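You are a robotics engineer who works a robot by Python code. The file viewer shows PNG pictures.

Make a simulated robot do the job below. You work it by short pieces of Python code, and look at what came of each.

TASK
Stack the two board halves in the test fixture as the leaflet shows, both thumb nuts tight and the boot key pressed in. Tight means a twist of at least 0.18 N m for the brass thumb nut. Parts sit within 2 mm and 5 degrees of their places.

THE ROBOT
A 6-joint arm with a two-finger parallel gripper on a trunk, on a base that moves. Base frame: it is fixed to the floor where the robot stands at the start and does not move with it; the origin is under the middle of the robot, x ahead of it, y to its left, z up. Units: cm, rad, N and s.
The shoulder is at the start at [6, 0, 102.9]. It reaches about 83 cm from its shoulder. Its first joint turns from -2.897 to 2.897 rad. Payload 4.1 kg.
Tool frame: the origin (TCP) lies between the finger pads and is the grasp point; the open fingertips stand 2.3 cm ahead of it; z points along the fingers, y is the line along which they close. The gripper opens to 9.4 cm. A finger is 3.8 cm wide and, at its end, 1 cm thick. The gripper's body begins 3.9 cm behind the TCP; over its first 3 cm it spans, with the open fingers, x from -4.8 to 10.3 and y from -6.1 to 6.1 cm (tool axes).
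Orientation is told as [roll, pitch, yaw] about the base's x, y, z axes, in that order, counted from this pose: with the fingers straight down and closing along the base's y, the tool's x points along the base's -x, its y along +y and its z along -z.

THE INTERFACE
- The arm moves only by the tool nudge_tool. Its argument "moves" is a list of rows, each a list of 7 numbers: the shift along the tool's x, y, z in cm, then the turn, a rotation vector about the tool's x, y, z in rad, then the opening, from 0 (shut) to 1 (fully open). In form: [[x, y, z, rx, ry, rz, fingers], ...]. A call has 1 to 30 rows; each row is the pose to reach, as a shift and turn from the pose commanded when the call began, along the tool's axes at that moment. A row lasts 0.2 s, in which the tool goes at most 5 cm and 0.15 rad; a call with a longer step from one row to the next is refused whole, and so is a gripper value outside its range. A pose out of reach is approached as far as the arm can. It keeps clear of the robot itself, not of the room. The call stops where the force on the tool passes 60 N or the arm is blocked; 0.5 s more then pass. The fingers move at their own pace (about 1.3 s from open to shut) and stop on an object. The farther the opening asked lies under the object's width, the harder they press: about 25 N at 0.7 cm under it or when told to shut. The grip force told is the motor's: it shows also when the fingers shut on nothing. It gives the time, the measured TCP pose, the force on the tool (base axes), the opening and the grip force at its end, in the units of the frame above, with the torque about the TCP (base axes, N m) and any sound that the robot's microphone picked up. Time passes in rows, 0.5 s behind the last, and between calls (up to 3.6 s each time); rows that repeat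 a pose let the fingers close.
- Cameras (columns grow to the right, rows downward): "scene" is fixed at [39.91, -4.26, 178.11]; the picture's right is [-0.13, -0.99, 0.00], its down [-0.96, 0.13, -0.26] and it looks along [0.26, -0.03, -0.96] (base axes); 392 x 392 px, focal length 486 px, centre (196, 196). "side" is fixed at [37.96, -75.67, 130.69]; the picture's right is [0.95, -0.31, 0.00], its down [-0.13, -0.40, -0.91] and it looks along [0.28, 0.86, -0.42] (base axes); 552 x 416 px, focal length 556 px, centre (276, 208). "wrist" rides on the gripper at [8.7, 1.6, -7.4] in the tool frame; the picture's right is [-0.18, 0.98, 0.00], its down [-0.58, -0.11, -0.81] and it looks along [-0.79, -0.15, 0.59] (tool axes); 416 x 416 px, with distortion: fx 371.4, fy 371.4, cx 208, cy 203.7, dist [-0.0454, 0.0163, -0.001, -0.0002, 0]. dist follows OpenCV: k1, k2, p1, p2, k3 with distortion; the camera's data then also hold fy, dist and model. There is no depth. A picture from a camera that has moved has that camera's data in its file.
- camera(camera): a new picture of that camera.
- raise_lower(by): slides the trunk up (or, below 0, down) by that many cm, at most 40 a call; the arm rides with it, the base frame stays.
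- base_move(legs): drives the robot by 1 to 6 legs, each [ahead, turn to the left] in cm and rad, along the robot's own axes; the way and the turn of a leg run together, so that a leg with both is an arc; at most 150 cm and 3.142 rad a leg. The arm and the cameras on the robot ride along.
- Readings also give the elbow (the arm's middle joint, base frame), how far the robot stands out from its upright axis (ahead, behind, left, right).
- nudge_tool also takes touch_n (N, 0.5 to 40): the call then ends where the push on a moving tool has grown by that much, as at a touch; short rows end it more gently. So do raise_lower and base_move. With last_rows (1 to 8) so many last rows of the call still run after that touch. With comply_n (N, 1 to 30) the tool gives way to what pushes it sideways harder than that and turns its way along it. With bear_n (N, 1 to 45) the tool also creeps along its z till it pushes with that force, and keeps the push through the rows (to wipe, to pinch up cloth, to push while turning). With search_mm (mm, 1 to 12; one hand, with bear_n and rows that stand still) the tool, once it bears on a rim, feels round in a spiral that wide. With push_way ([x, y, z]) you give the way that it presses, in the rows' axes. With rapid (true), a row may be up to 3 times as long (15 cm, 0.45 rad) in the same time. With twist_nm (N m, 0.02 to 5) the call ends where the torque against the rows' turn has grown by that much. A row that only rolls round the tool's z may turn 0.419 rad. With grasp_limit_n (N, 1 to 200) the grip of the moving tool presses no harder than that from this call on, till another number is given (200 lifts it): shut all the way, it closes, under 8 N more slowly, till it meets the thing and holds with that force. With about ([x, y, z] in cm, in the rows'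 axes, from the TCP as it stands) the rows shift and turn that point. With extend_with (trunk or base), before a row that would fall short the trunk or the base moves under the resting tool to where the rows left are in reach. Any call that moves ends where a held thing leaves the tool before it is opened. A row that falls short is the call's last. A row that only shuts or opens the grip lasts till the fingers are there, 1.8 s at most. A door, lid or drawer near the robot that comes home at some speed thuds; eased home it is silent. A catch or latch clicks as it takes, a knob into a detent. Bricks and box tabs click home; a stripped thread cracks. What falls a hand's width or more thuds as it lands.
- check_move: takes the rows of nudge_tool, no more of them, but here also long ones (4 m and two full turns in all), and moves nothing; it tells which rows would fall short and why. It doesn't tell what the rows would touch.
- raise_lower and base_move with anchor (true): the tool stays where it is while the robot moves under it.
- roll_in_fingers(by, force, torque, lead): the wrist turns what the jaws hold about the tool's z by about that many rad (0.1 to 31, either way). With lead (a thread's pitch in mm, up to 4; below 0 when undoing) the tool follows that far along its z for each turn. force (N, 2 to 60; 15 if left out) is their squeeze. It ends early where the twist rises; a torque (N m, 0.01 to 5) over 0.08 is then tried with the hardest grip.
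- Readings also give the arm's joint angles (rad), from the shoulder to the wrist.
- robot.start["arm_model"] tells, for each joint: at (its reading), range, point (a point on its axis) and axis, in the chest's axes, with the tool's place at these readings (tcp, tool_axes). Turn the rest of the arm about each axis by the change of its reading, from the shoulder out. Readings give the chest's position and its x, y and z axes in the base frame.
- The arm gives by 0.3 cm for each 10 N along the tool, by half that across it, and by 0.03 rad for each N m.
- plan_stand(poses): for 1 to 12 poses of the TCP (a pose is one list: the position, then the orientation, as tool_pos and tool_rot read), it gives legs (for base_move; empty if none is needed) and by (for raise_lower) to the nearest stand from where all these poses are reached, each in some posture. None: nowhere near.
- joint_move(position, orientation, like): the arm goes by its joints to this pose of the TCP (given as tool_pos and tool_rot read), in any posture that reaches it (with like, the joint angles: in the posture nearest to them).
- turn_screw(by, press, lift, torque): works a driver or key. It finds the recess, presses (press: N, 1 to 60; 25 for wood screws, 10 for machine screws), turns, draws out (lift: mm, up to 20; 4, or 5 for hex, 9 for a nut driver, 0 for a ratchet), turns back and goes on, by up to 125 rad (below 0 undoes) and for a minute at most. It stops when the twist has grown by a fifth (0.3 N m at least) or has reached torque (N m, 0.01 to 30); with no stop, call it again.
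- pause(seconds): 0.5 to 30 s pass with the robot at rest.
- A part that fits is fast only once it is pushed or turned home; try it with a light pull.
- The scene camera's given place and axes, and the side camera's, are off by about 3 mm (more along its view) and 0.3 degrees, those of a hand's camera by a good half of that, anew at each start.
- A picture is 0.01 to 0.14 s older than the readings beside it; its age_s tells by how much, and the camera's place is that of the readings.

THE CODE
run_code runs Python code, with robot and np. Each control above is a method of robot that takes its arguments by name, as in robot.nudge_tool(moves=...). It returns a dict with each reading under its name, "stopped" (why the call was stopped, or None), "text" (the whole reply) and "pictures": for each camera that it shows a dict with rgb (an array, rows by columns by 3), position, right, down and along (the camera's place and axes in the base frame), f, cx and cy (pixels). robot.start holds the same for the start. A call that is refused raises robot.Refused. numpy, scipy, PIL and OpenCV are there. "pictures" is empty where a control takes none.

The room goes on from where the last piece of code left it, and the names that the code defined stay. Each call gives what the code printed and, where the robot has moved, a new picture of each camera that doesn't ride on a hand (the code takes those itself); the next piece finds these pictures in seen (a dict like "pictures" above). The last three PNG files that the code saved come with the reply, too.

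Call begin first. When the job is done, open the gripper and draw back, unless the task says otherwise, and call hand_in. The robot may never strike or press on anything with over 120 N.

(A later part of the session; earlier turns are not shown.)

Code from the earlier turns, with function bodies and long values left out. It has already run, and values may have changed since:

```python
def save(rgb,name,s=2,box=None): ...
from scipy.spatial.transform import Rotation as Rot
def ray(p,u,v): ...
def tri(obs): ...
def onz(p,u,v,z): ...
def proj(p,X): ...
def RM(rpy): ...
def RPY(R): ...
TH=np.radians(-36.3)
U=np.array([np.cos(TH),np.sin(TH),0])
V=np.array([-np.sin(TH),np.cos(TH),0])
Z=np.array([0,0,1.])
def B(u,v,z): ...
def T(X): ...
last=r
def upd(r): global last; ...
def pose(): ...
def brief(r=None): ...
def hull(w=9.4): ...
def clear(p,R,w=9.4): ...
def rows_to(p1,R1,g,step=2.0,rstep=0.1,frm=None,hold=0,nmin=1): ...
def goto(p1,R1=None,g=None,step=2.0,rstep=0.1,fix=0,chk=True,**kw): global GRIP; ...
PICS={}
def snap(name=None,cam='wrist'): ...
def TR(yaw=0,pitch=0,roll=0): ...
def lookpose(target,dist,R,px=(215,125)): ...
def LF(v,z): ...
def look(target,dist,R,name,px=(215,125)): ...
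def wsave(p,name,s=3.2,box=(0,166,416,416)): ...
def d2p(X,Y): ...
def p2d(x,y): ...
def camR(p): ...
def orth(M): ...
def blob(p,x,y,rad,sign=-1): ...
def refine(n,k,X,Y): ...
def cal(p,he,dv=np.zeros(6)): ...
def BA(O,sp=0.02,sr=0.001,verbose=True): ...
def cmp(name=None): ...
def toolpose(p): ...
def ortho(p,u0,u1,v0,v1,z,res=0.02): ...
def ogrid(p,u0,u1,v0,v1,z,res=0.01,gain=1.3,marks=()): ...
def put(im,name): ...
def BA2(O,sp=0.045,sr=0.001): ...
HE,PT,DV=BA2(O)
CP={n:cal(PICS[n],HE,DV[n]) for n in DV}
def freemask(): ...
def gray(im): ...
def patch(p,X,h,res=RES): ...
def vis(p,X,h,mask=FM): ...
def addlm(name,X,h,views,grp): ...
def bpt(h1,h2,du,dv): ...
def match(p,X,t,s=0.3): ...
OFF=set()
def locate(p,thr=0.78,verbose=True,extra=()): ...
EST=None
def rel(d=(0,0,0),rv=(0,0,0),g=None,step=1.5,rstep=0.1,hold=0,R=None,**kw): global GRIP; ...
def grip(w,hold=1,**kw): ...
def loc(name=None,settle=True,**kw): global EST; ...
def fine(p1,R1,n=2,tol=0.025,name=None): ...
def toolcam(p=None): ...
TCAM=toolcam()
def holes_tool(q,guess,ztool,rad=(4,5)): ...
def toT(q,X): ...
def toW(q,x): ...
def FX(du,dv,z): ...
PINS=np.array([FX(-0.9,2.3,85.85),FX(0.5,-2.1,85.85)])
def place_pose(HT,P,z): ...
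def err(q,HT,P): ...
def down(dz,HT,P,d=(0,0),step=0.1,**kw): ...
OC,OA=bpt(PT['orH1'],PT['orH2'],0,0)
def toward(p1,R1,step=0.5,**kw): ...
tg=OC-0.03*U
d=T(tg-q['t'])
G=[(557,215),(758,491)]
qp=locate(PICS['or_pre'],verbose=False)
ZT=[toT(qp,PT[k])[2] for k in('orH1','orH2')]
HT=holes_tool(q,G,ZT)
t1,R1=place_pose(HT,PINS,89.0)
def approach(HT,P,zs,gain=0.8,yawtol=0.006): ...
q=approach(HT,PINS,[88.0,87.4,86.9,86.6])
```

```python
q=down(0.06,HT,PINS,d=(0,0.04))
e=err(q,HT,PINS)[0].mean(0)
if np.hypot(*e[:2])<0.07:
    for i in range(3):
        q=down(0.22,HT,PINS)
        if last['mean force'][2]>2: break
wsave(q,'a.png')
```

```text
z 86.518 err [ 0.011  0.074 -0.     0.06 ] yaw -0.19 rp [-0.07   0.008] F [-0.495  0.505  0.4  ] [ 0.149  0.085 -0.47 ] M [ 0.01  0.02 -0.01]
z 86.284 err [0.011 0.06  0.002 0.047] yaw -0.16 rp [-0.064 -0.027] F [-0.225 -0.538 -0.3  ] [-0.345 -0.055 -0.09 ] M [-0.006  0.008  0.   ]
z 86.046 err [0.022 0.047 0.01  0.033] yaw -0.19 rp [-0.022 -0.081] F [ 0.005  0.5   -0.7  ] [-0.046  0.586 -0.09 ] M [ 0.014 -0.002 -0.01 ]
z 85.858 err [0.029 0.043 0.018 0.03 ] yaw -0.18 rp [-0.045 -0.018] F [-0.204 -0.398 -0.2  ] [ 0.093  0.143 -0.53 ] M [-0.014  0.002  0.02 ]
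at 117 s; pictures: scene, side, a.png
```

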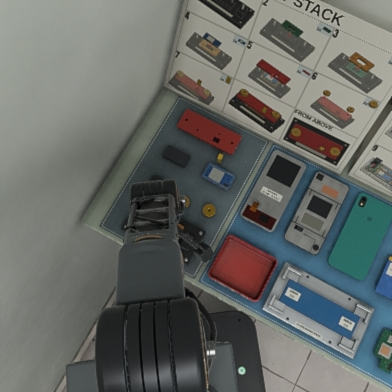

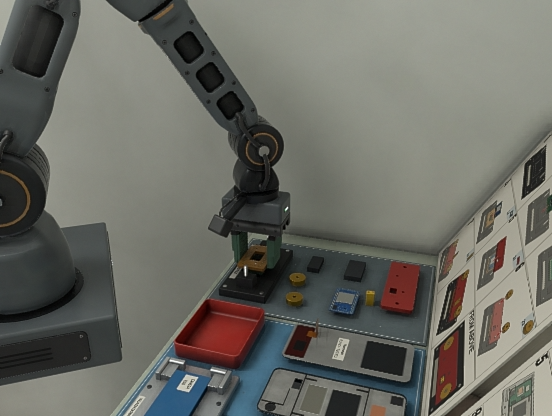

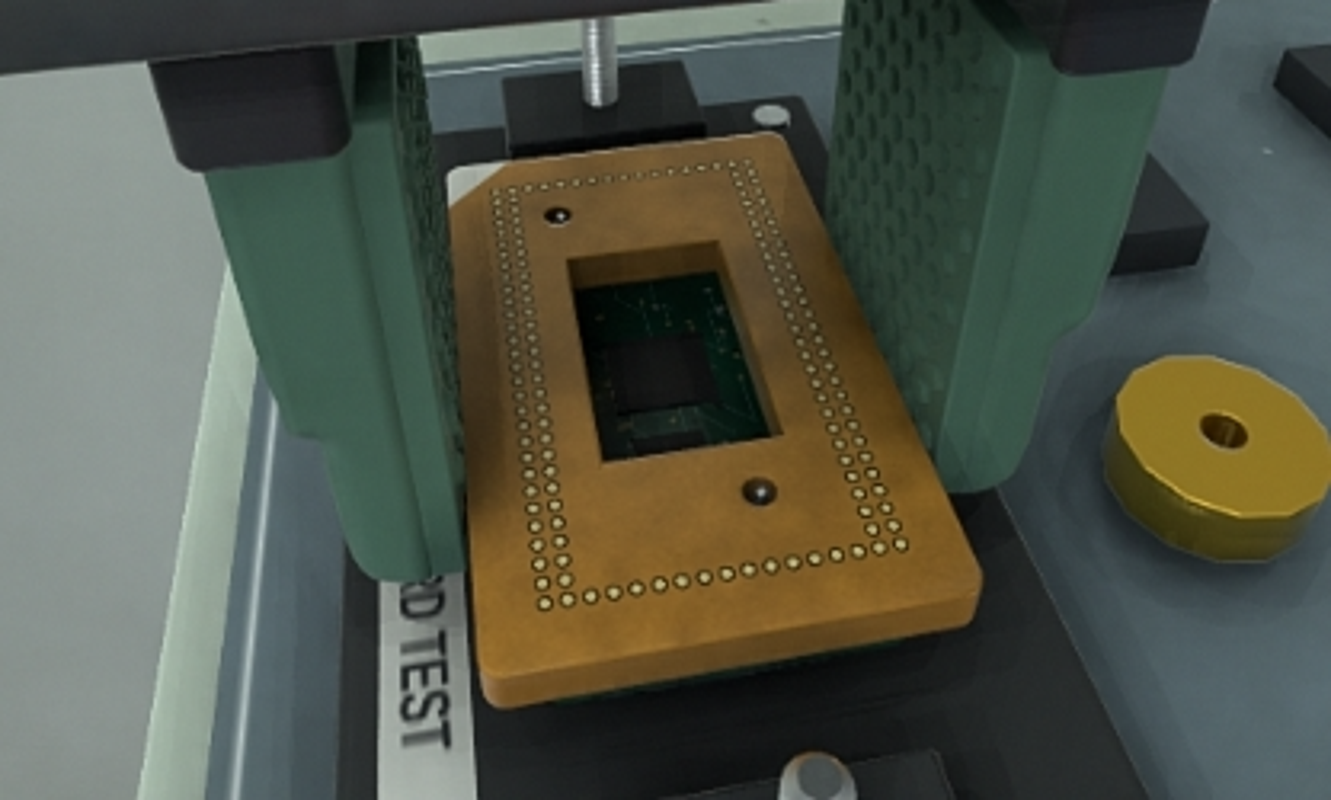

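```python
q=down(0.45,HT,PINS)
for i in range(5):
    if last['mean force'][2]>1.5: break
    q=down(0.13,HT,PINS)
wsave(q,'a.png');print(last['text'])
```

```text
z 85.432 err [0.029 0.023 0.018 0.009] yaw -0.19 rp [-0.047 -0.027] F [-0.758  0.188 -0.2  ] [-0.336  0.001  0.02 ] M [ 0.002  0.014 -0.01 ]
z 85.317 err [0.031 0.018 0.021 0.005] yaw -0.17 rp [-0.096 -0.032] F [-0.587  1.306  0.1  ] [ 0.231 -0.5    0.12 ] M [-0.04 -0.03  0.  ]
z 85.14 err [0.031 0.015 0.02  0.001] yaw -0.18 rp [-0.079 -0.007] F [ 0.204  0.398 -0.2  ] [0.367 0.058 0.25 ] M [ 0.034 -0.012  0.03 ]
z 85.064 err [-0.038 -0.031 -0.048 -0.044] yaw -0.17 rp [ 0.005 -0.018] F [-0.822 -0.232  1.4  ] [-0.682 -0.203  0.97 ] M [-0.004  0.022  0.   ]
z 85.063 err [-0.036 -0.032 -0.046 -0.045] yaw -0.18 rp [ 0.001 -0.022] F [0.484 0.355 3.6  ] [-0.172 -0.238  2.99 ] M [0.058 0.005 0.   ]
time: 124.0
tool_pos: [59.62, -0.65, 86.73]
tool_rot: [0.001, -0.001, 0.944]
wrist_force: [-1.0, -0.1, 3.5]
mean force: [-0.28, -0.09, 2.99]
ft_torque: [0.05, -0.03, 0.0]
grip_width: 4.4
gripper_force: 12.1
joint angles: [0.016, 0.34, 0.0, 2.246, -0.002, 0.555, -0.96]
elbow: [38.83, -0.33, 130.86]
trunk travel left (down, up): [-45.9, 13.1]
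robot x, y, heading: [18.49, 0.19, 0.0]
stands out: [46.1, 25.8, 27.5, 26.8]
chest position: [18.9, -0.07, 102.81]
chest axes: [[1.0, -0.0021, 0.0002], [0.0021, 1.0, -0.0001], [-0.0002, 0.0001, 1.0]]
at 124 s; pictures: scene, side, a.png
```

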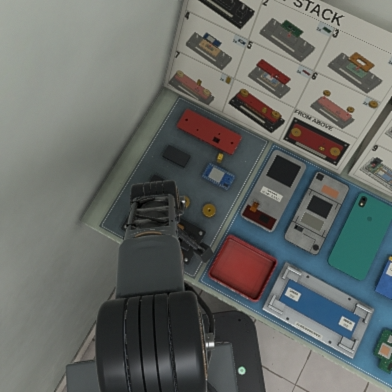

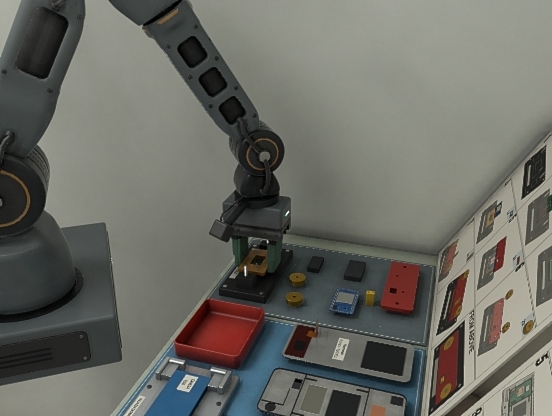

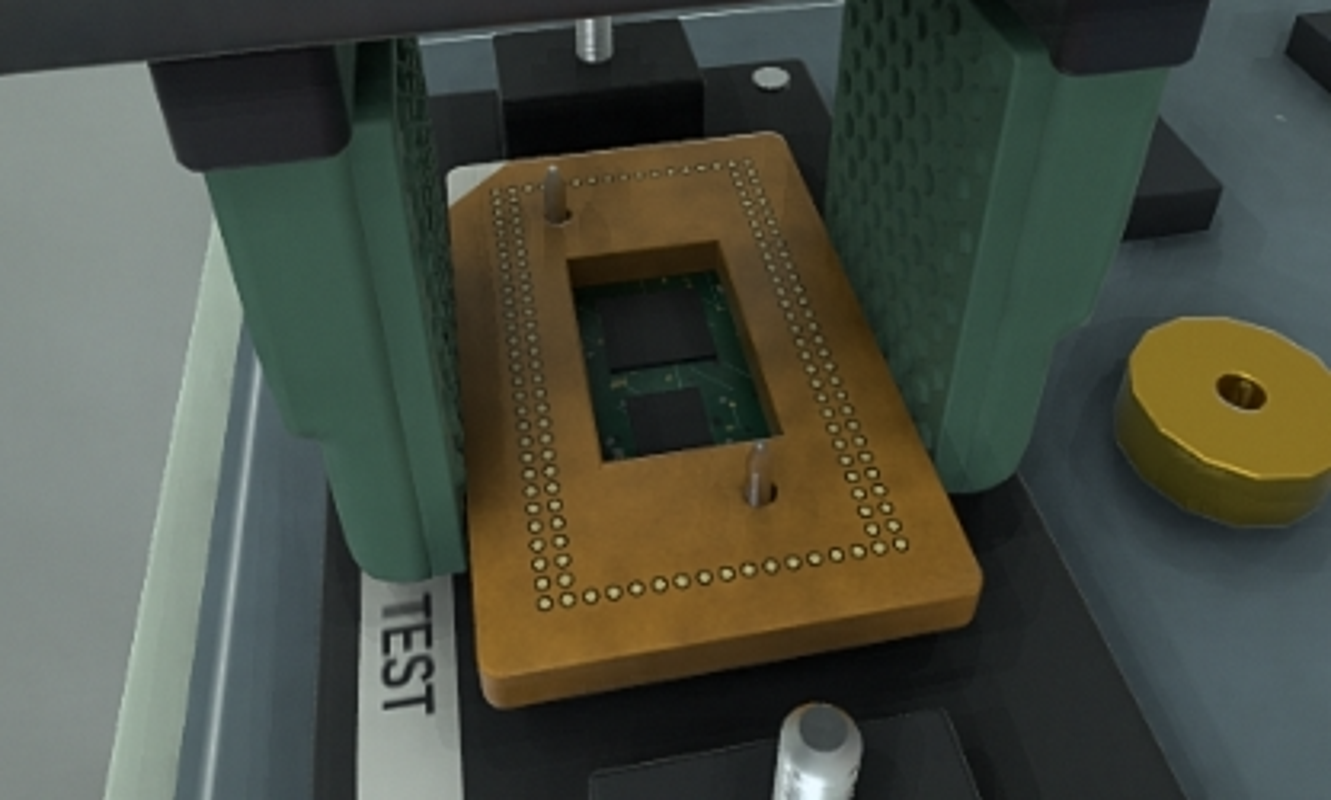

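```python
grip(5.6,hold=2);rel((0,0,4.2),R=EST['R'],step=0.8);q=loc('or_done');wsave(q,'a.png')
BC,BA_=bpt(PT['blH1'],PT['blH2'],0,0);print(T(BC),np.degrees(BA_))
tg=BC-0.03*U-1.2*V
goto(tg+Z*7.3,TR(90+np.degrees(BA_)),g=4.6/9.4)
q=loc()
q=toward(tg+Z*5.0,TR(90+np.degrees(BA_)));wsave(q,'b.png')
```

```text
loc [48.208 34.672 90.772] rpy(deg) [-0.039 -0.016 90.358] sd [0.009 0.012 0.014] d [-0.032 -0.055  0.04 ] scFL:0.2 scBL:0.1 sb:0.0 sd:0.1 se:0.1 lab0:0.1 lab1:0.1 lab2:0.1 lab3:0.1 nut1:0.2
[63.509 30.569 83.296] 0.16946361263571091
loc [63.667 29.353 90.708] rpy(deg) [ 0.129 -0.015 90.312] sd [0.011 0.008 0.015] d [-0.053 -0.061 -0.047] sa:0.2 sc:0.3 sd:0.1 se:0.2 redH2:0.3 bl0:0.0 bl1:0.1 bl2:0.1 bl3:0.1 nut1:0.2
loc [63.396 29.345 88.264] rpy(deg) [ 0.132 -0.015 90.318] sd [0.01  0.008 0.013] d [-0.133  0.008 -0.052] sc:0.3 se:0.2 redH2:0.3 bl0:0.1 bl1:0.0 bl2:0.1 bl3:0.1 nut1:0.2
at 132 s; pictures: scene, side, a.png, b.png
```

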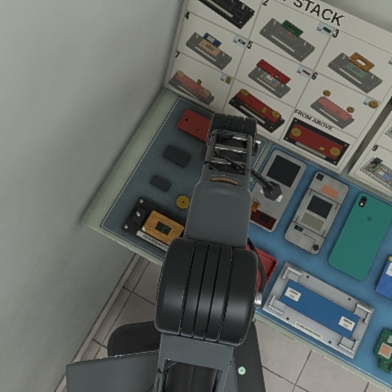

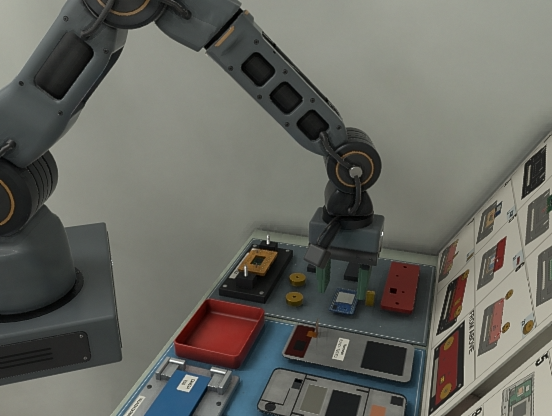

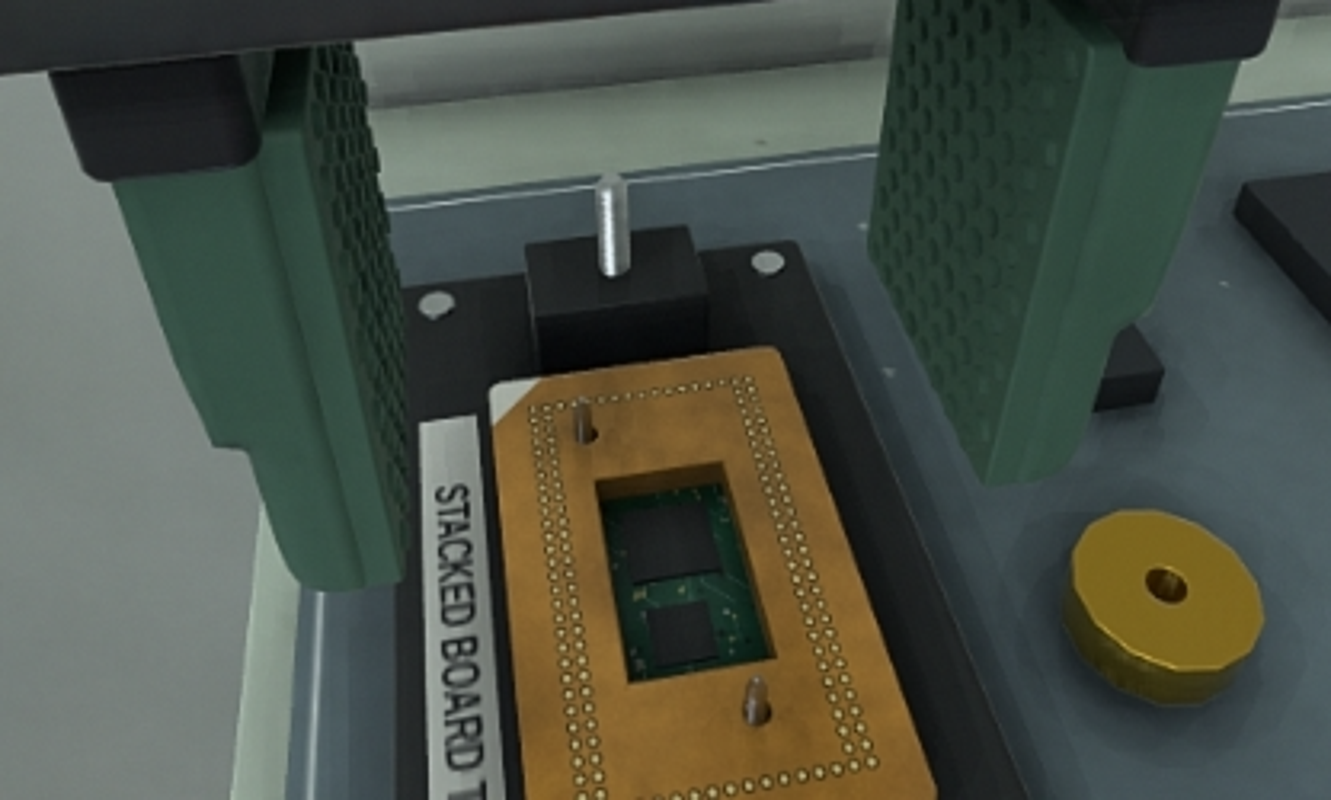

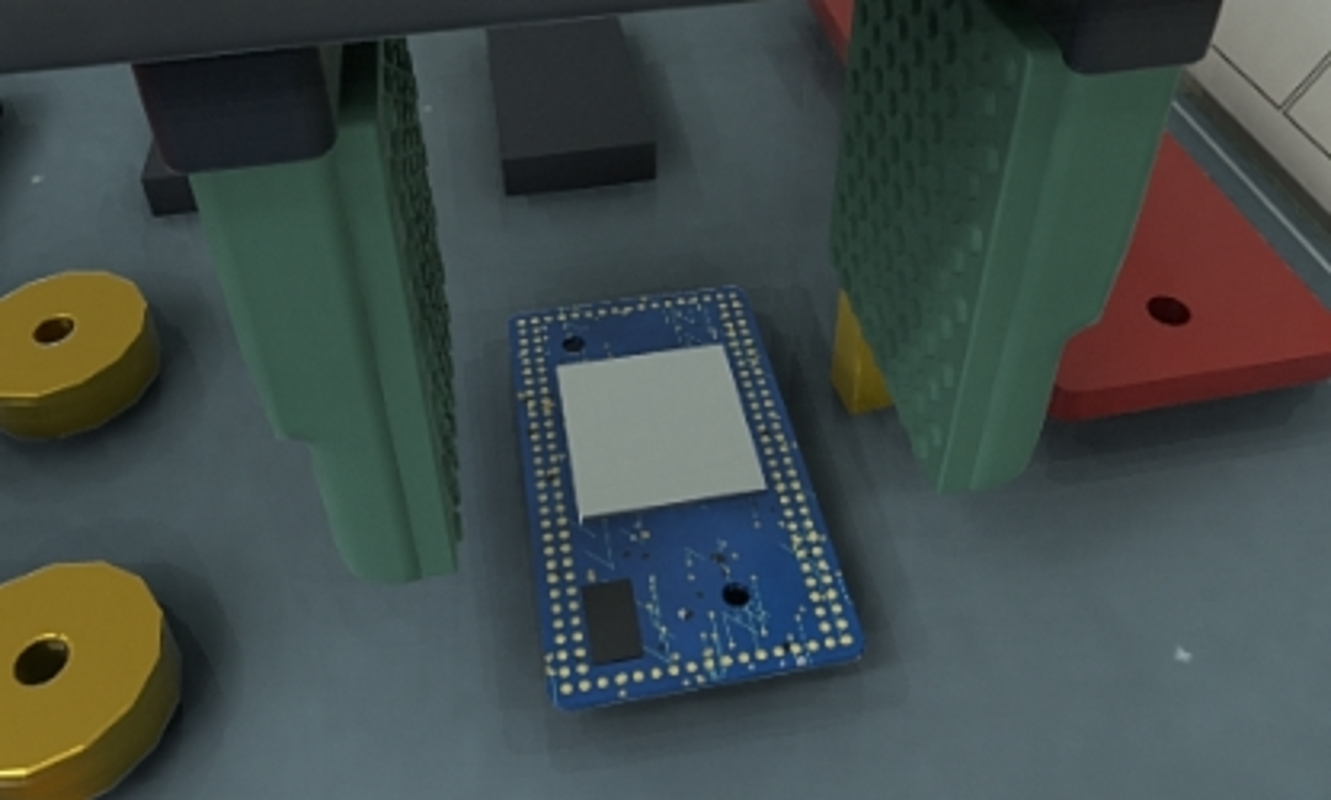

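```python
q=toward(tg+Z*3.3-0.03*U,TR(90+np.degrees(BA_)),step=0.3)
d=T(tg-q['t']);rel((d[0]*.5,d[1]*.3,85.33-T(q['t'])[2]),R=q['R'],step=0.3,hold=1);qp=loc('bl_pre');brief();wsave(qp,'a.png')
grip(0,grasp_limit_n=12,hold=3);brief();OFF.add('bl')
q=loc('bl_held');brief()
wsave(q,'b.png')
```

```text
loc [63.419 29.375 86.597] rpy(deg) [ 0.134 -0.033 90.317] sd [0.012 0.01  0.016] d [-0.025  0.012 -0.05 ] sc:0.3 redH2:0.3 bl0:0.1 bl2:0.2 bl3:0.1
loc [63.504 29.323 85.333] rpy(deg) [ 0.178 -0.076 90.311] sd [0.014 0.009 0.017] d [-0.013  0.044 -0.   ] sc:0.2 redH2:0.3 bl2:0.2 bl3:0.1
t 135.8 uvz [63.599 29.347 85.34 ] rpy [ 0.002 -0.001  1.579] F [-0.4, -0.6, -1.1] M [0.01, 0.0, -0.05] w 4.56 gf 0.0 stop None
t 138.3 uvz [63.593 29.355 85.34 ] rpy [ 0.002 -0.001  1.579] F [-1.0, -0.4, 1.3] M [0.02, 0.0, 0.01] w 3.55 gf 13.0 stop None
loc [63.507 29.323 85.316] rpy(deg) [ 0.148 -0.079 90.36 ] sd [0.026 0.01  0.024] d [-0.016  0.033 -0.012] sc:0.2 redH2:0.2
t 138.8 uvz [63.593 29.355 85.34 ] rpy [ 0.002 -0.001  1.579] F [0.1, -0.4, 0.4] M [-0.01, 0.0, 0.01] w 3.55 gf 12.3 stop None
at 139 s; pictures: scene, side, a.png, b.png
```

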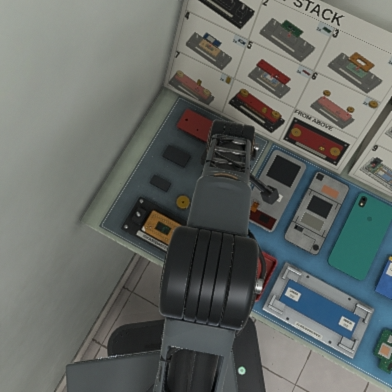

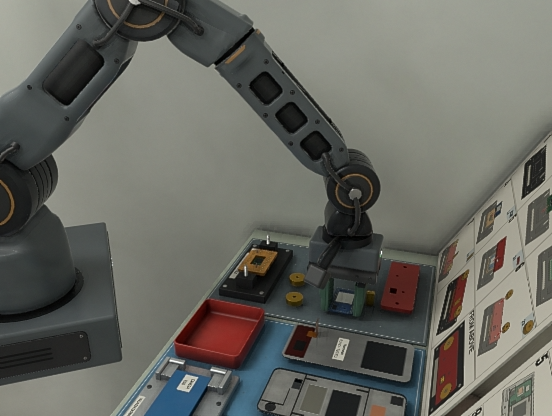

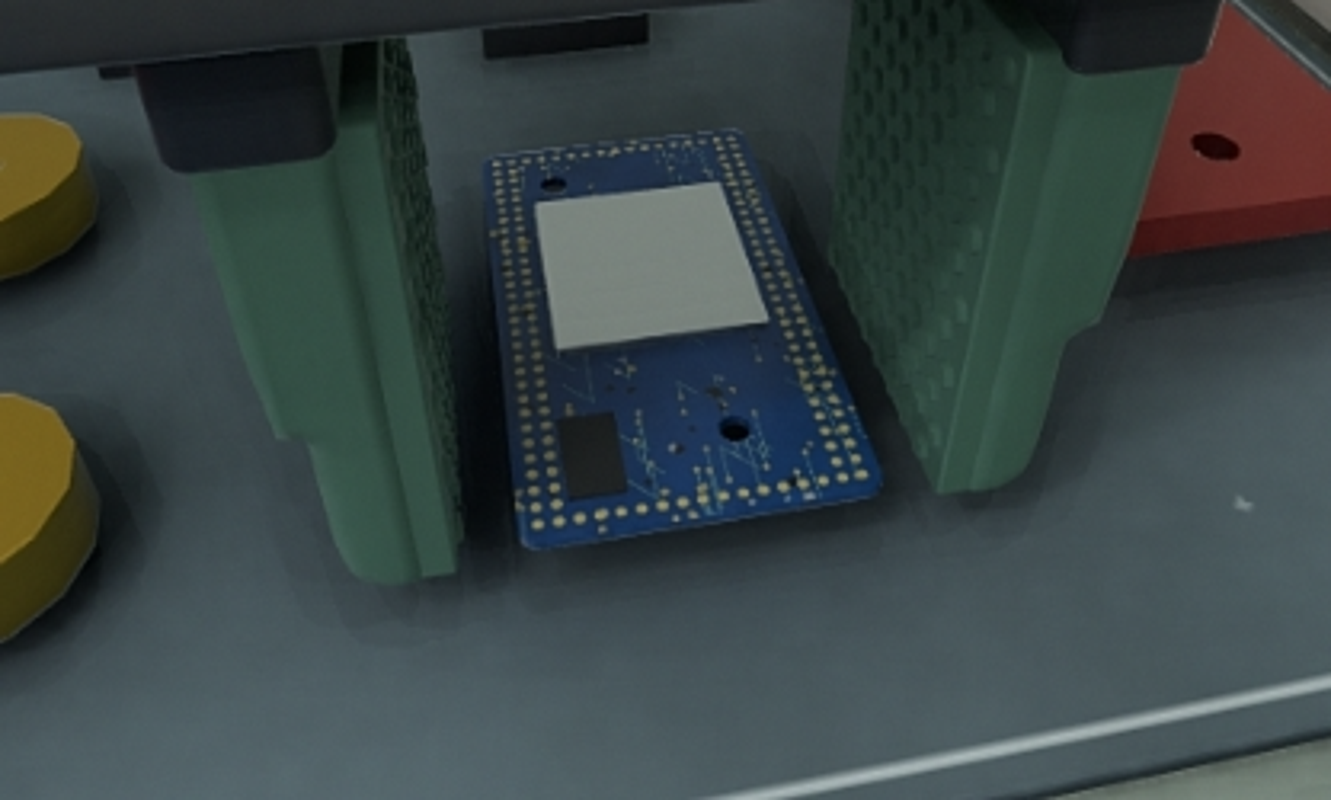

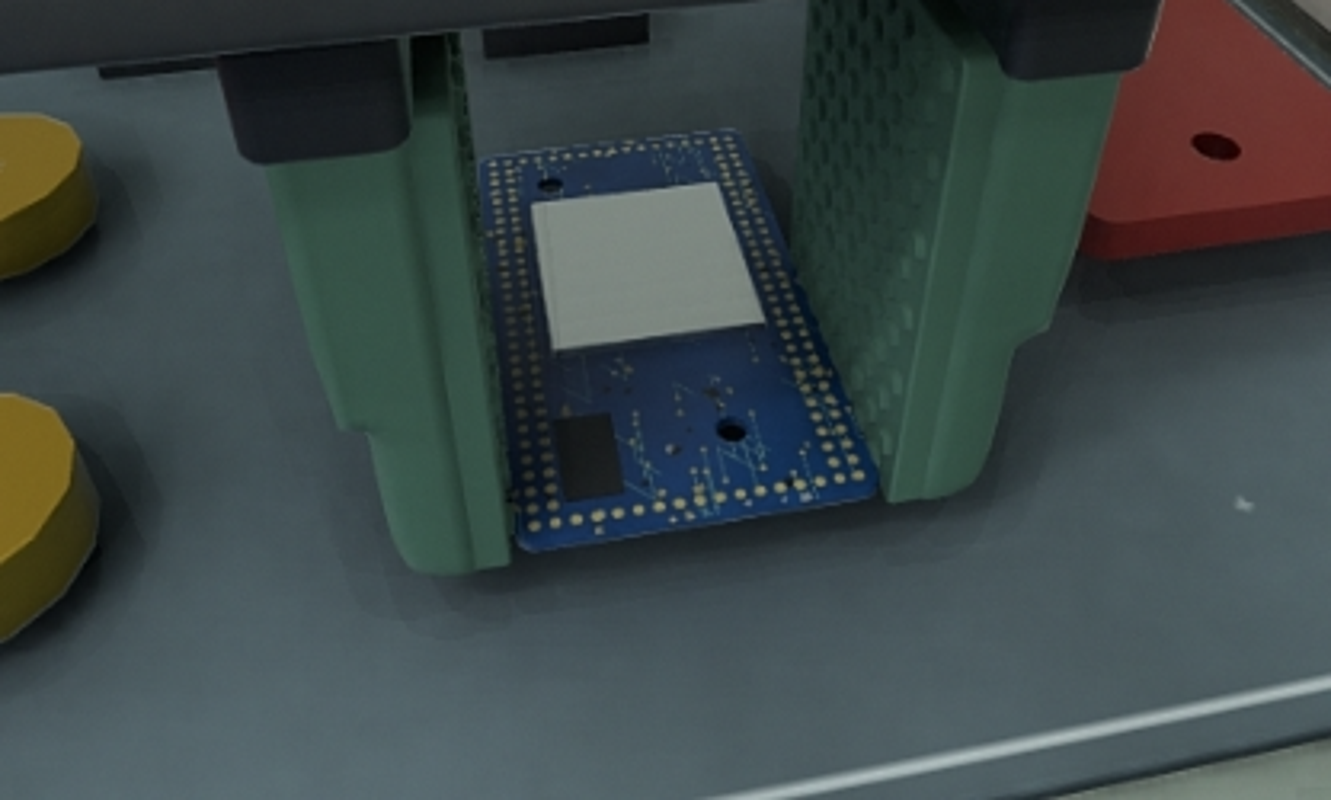

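```python
G=[(550,185),(731,430)]
ZT=[toT(qp,PT[k])[2] for k in('blH1','blH2')];print([toT(qp,PT[k]) for k in('blH1','blH2')])
HT=holes_tool(q,G,ZT)
Hm=np.array([onz(TCAM,*d2p(*g),z) for g,z in zip(G,ZT)]);print(Hm,np.linalg.norm(Hm[0]-Hm[1]))
HT=(HT+Hm)/2
rel((0,0,1.5),step=0.4);rel((0,0,4.2),step=1);brief()
t1,R1=place_pose(HT,PINS,88.9);print(T(t1),np.degrees(RPY(R1)[2]-TH))
goto(t1,R1);q=loc();print(T(toW(q,HT)-PINS));holes_tool(q,G,ZT)
q=approach(HT,PINS,[87.7,87.0,86.6,86.25]);loc(settle=False);wsave(q,'a.png')
```

```text
[array([-3.537,  0.874,  2.045]), array([ 0.85 , -0.51 ,  2.034])]
[550.2 185.3] [730.9 431. ] [[-3.547  0.91   2.045]
 [ 0.88  -0.467  2.034]] 4.636212171546095
[[-3.554  0.912  2.045]
 [ 0.867 -0.471  2.034]] 4.632453613540624
t 141.5 uvz [63.521 29.352 91.09 ] rpy [ 0.002 -0.001  1.579] F [0.0, -0.5, 0.1] M [0.03, 0.0, -0.03] w 3.55 gf 12.8 stop None
[48.348 33.599 90.94 ] 90.4470940286192
loc [48.321 33.75  90.852] rpy(deg) [-0.125  0.012 90.33 ] sd [0.01  0.012 0.016] d [-0.113  0.044  0.026] sa:0.0 sb:0.0 sf:0.1 lab3:0.1 lab4:0.1 nut1:0.0
[[-0.018  0.161  2.954]
 [-0.022  0.142  2.968]]
[549.2 183.8] [731.5 429.8] [[-3.582  0.92   2.045]
 [ 0.865 -0.477  2.034]] 4.661173678303313
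z 87.649 err [-0.046  0.053 -0.043  0.071] yaw 0.09 rp [-0.099  0.005] F [0.5, 0.4, -0.8]
z 86.985 err [-0.023 -0.049 -0.022 -0.031] yaw 0.09 rp [-0.123  0.025] F [-0.3, 0.2, 0.3]
z 86.616 err [-0.023 -0.062 -0.019 -0.043] yaw 0.12 rp [-0.135  0.015] F [0.1, 0.4, 1.0]
z 86.288 err [ 0.014 -0.045  0.017 -0.026] yaw 0.11 rp [-0.101 -0.05 ] F [-0.8, 0.8, -0.6]
loc [48.326 33.632 88.327] rpy(deg) [-0.101 -0.049 90.339] sd [0.011 0.011 0.016] d [-0.088  0.06  -0.047] scBL:0.1 sb:0.0 sf:0.5 lab5:0.2 nut1:0.0
at 150 s; pictures: scene, side, a.png
```

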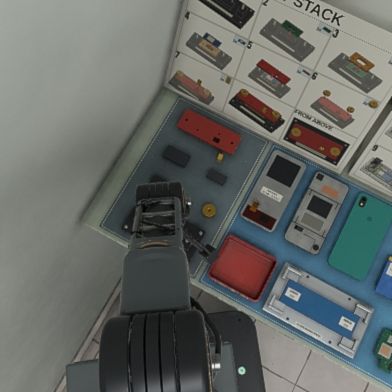

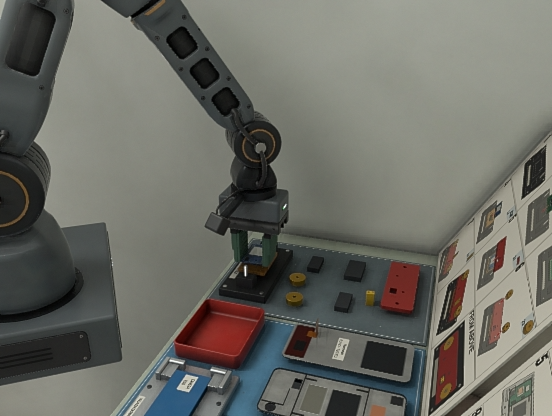

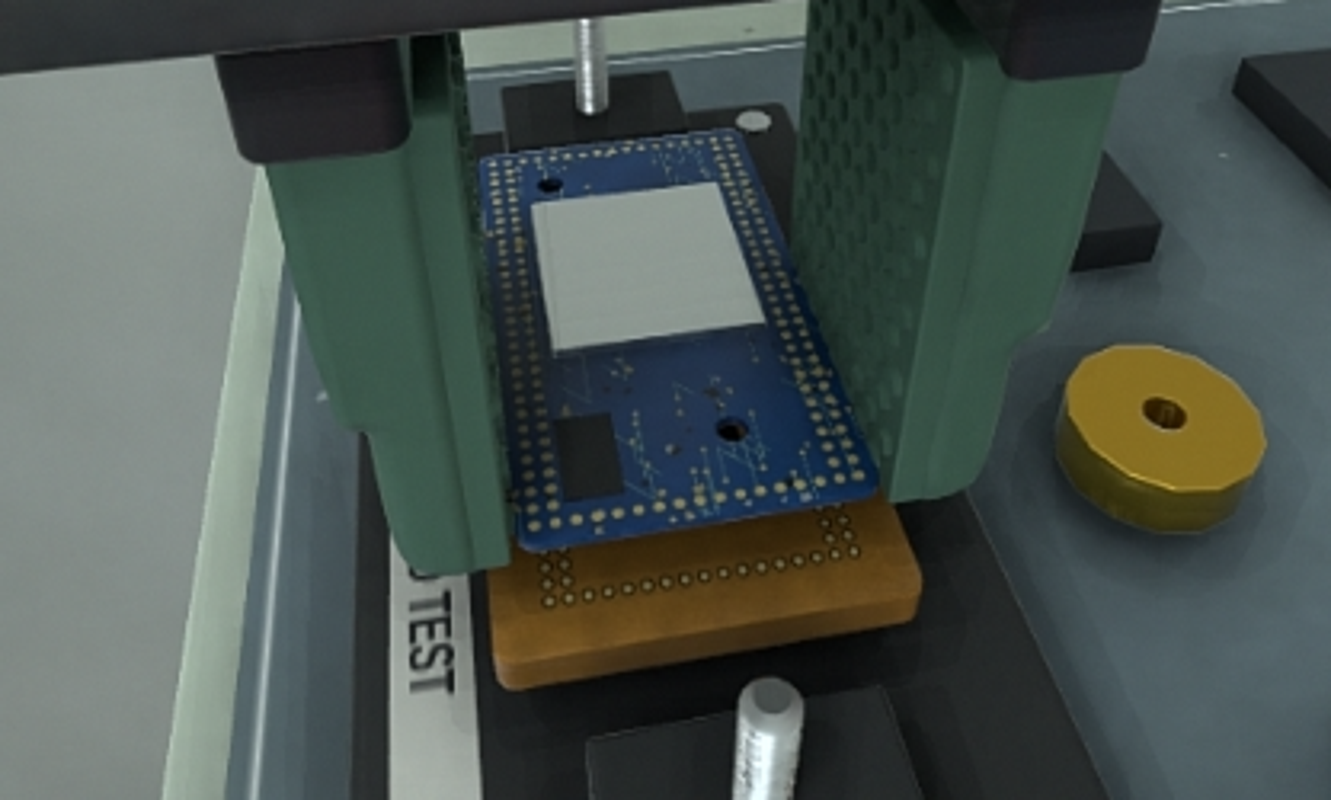

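```python
for dz in (0.2,0.2,0.2):
    q=down(dz,HT,PINS)
    if last['mean force'][2]>1.5: break
wsave(q,'a.png')
```

```text
z 86.077 err [ 0.017 -0.057  0.024 -0.037] yaw 0.15 rp [-0.124  0.008] F [ 0.628  0.834 -0.5  ] [ 0.103  0.063 -0.19 ] M [-0.008 -0.006  0.01 ]
z 85.913 err [ 0.025 -0.05   0.03  -0.03 ] yaw 0.14 rp [-0.134 -0.023] F [-1.081 -0.049 -0.3  ] [ 0.168 -0.398 -0.26 ] M [0.004 0.028 0.   ]
z 85.738 err [ 0.057 -0.015  0.064  0.005] yaw 0.16 rp [-0.145 -0.025] F [1.543 0.265 1.6  ] [1.996 0.188 0.79 ] M [ 0.052 -0.037 -0.04 ]
at 154 s; pictures: scene, side, a.png
```

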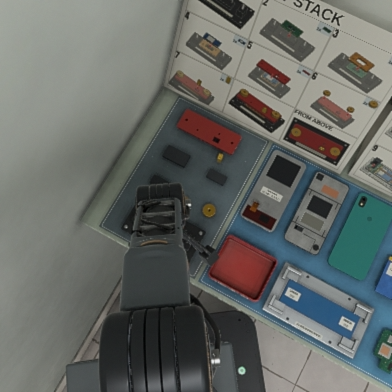

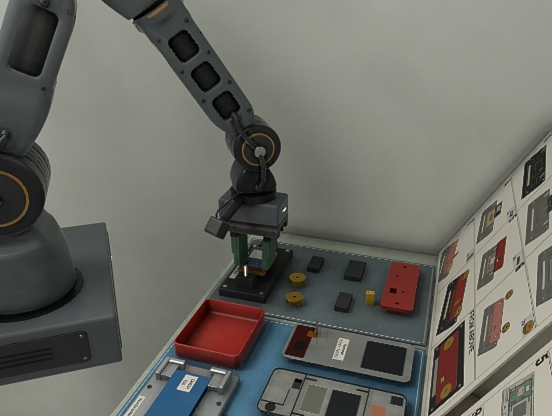

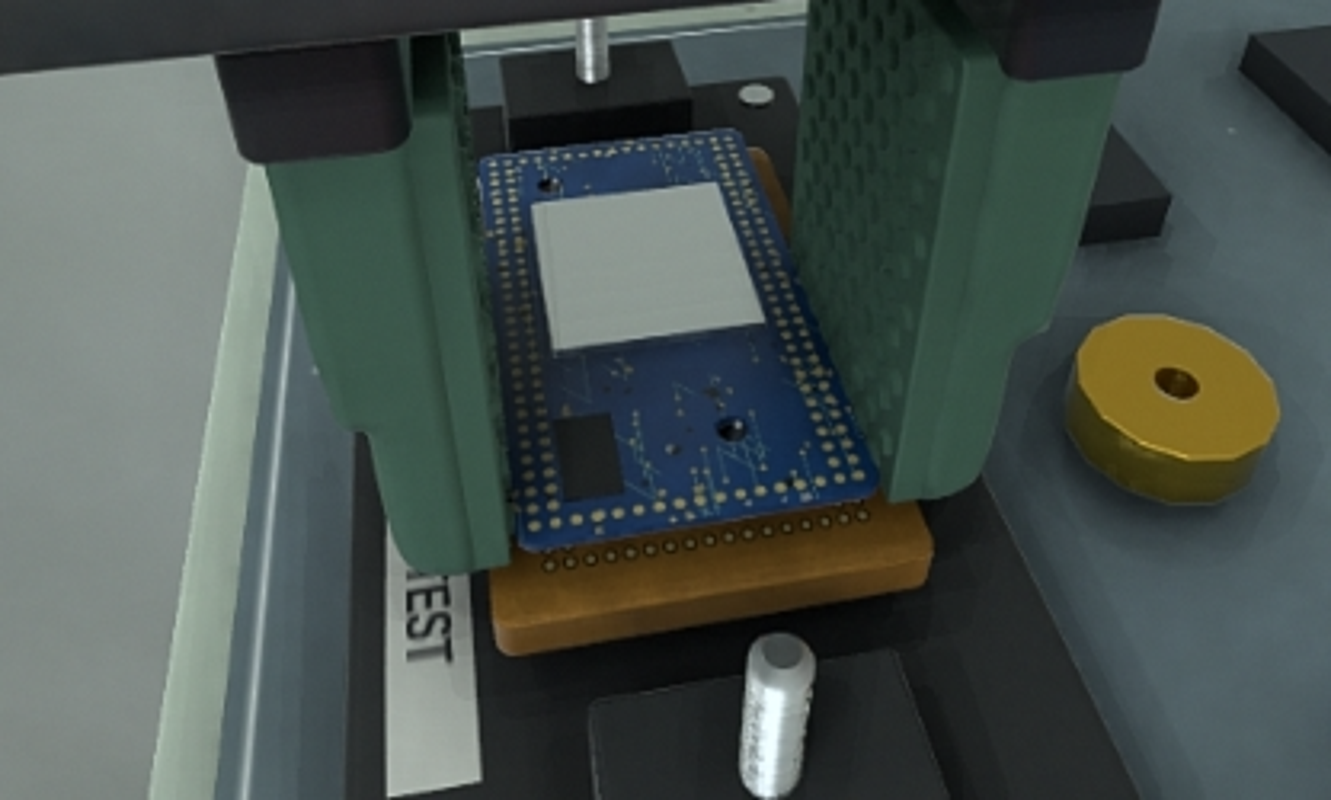

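```python
q=down(0.2,HT,PINS,d=(0.06,0))
if err(q,HT,PINS)[2]>85.5 and last['mean force'][2]<1.5: q=down(0.11,HT,PINS)
wsave(q,'a.png')
grip(4.8,hold=3);print(last['text']);q=loc();wsave(q,'b.png')
```

```text
z 85.599 err [0.022 0.031 0.022 0.049] yaw 0.07 rp [-0.073  0.009] F [-0.909  1.069 -0.1  ] [-0.572  1.454  0.15 ] M [0.046 0.022 0.02 ]
z 85.369 err [0.032 0.021 0.042 0.042] yaw 0.2 rp [-0.173 -0.122] F [ 1.821  2.082 -0.4  ] [1.843 1.95  0.14 ] M [ 0.018 -0.024 -0.06 ]
time: 157.5
tool_pos: [58.81, -1.58, 87.45]
tool_rot: [-0.005, -0.003, 0.942]
wrist_force: [0.4, 0.5, 0.0]
mean force: [0.66, 0.1, 0.19]
ft_torque: [0.01, 0.0, -0.01]
grip_width: 4.76
gripper_force: 0.0
joint angles: [0.042, 0.304, 0.0, 2.274, -0.002, 0.562, -0.984]
elbow: [37.65, -0.7, 131.33]
joints allow a turn about the tool's z of: [4.014, -1.92]
trunk travel left (down, up): [-45.9, 13.1]
robot x, y, heading: [18.49, 0.19, 0.0]
stands out: [45.3, 25.8, 27.5, 26.8]
chest position: [18.92, -0.07, 102.81]
chest axes: [[1.0, -0.0021, 0.0], [0.0021, 1.0, -0.0001], [0.0, 0.0001, 1.0]]
loc [48.296 33.571 87.403] rpy(deg) [-0.173 -0.12  90.253] sd [0.01  0.01  0.016] d [-0.053  0.037 -0.126] scBL:0.1 sb:0.2 lab5:0.1 nut1:0.1
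at 158 s; pictures: scene, side, a.png, b.png
```

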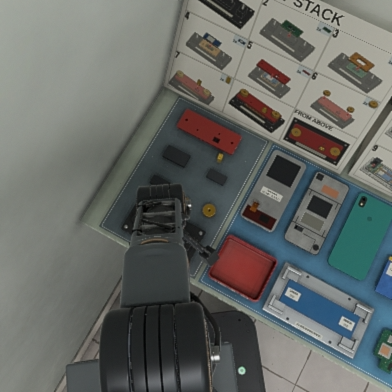

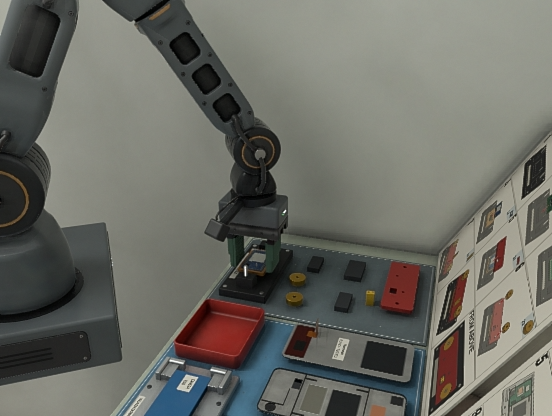

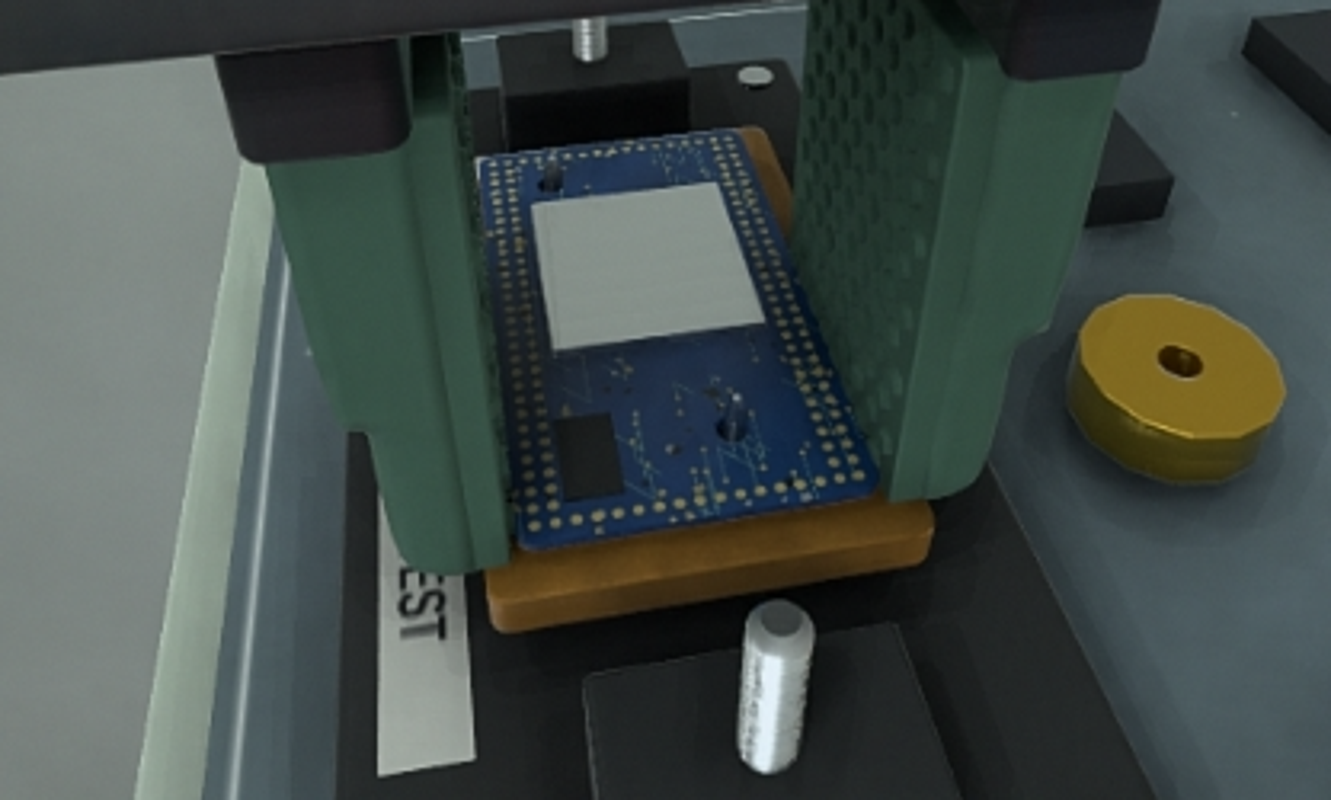

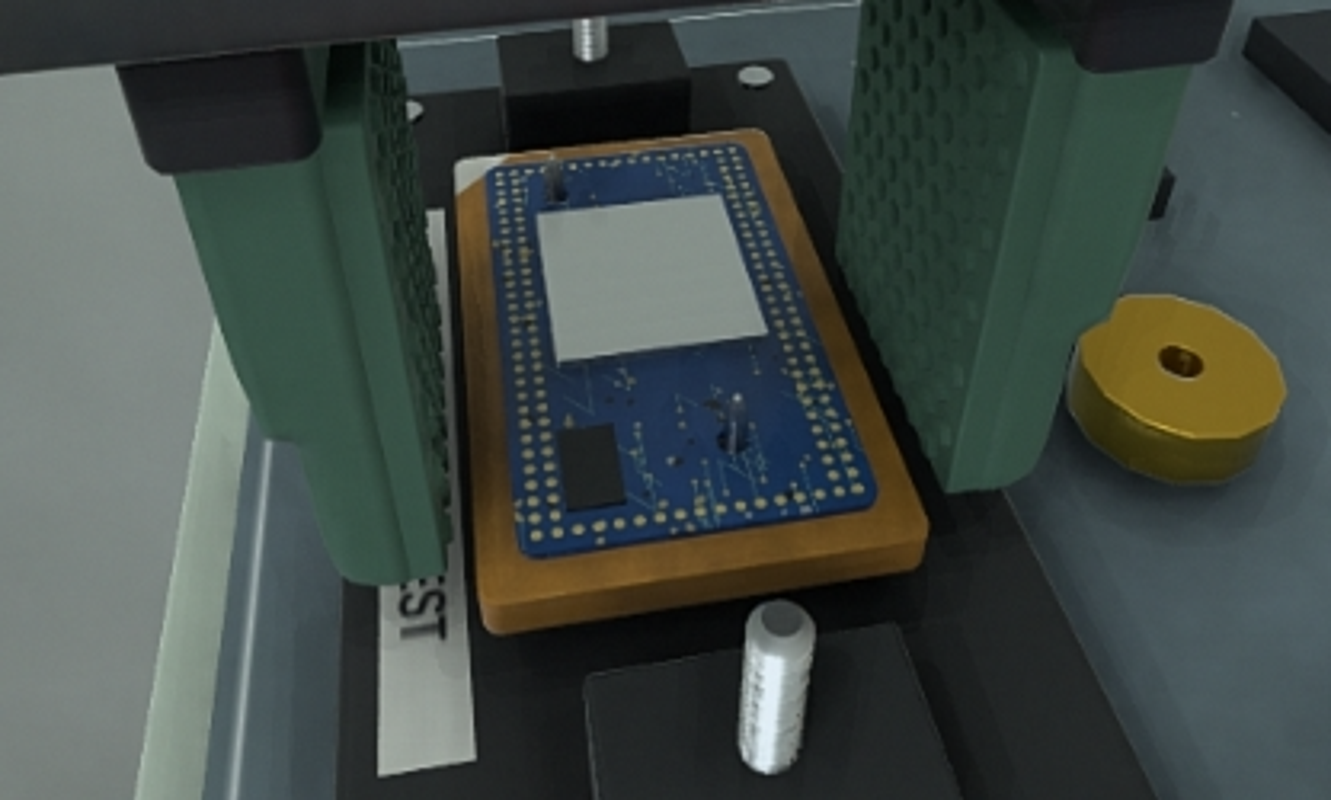

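```python
rel((0,0,4.0),R=EST['R'],step=0.8,g=1.0)
goto(B(48.3,30.3,91.5),TR(90));q=loc('S1');wsave(q,'a.png');CP['S1']=q
goto(B(47.5,34.5,91.5),TR(10));q=loc('S2');wsave(q,'b.png');CP['S2']=q
put(np.vstack([ogrid(CP[n],45.5,51.5,28,42,85.23) for n in('S1','S2')]),'c.png')
```

```text
loc [48.39  30.268 91.394] rpy(deg) [ 0.245  0.029 89.747] sd [0.01  0.012 0.013] d [-0.015 -0.041 -0.092] scFL:0.2 scBL:0.1 sd:0.1 se:0.1 sf:0.0 lab0:0.1 lab1:0.0 lab2:0.0 lab3:0.0 lab4:0.1 lab5:0.0 lab6:0.3 nut1:0.2 nut2:0.2
loc [47.439 34.464 91.378] rpy(deg) [-0.33  -0.168 10.101] sd [0.021 0.02  0.023] d [-0.013 -0.028 -0.011] sa:0.0 sb:0.2 nut1:0.2 nut2:0.1
at 164 s; pictures: scene, side, a.png, b.png, c.png
```

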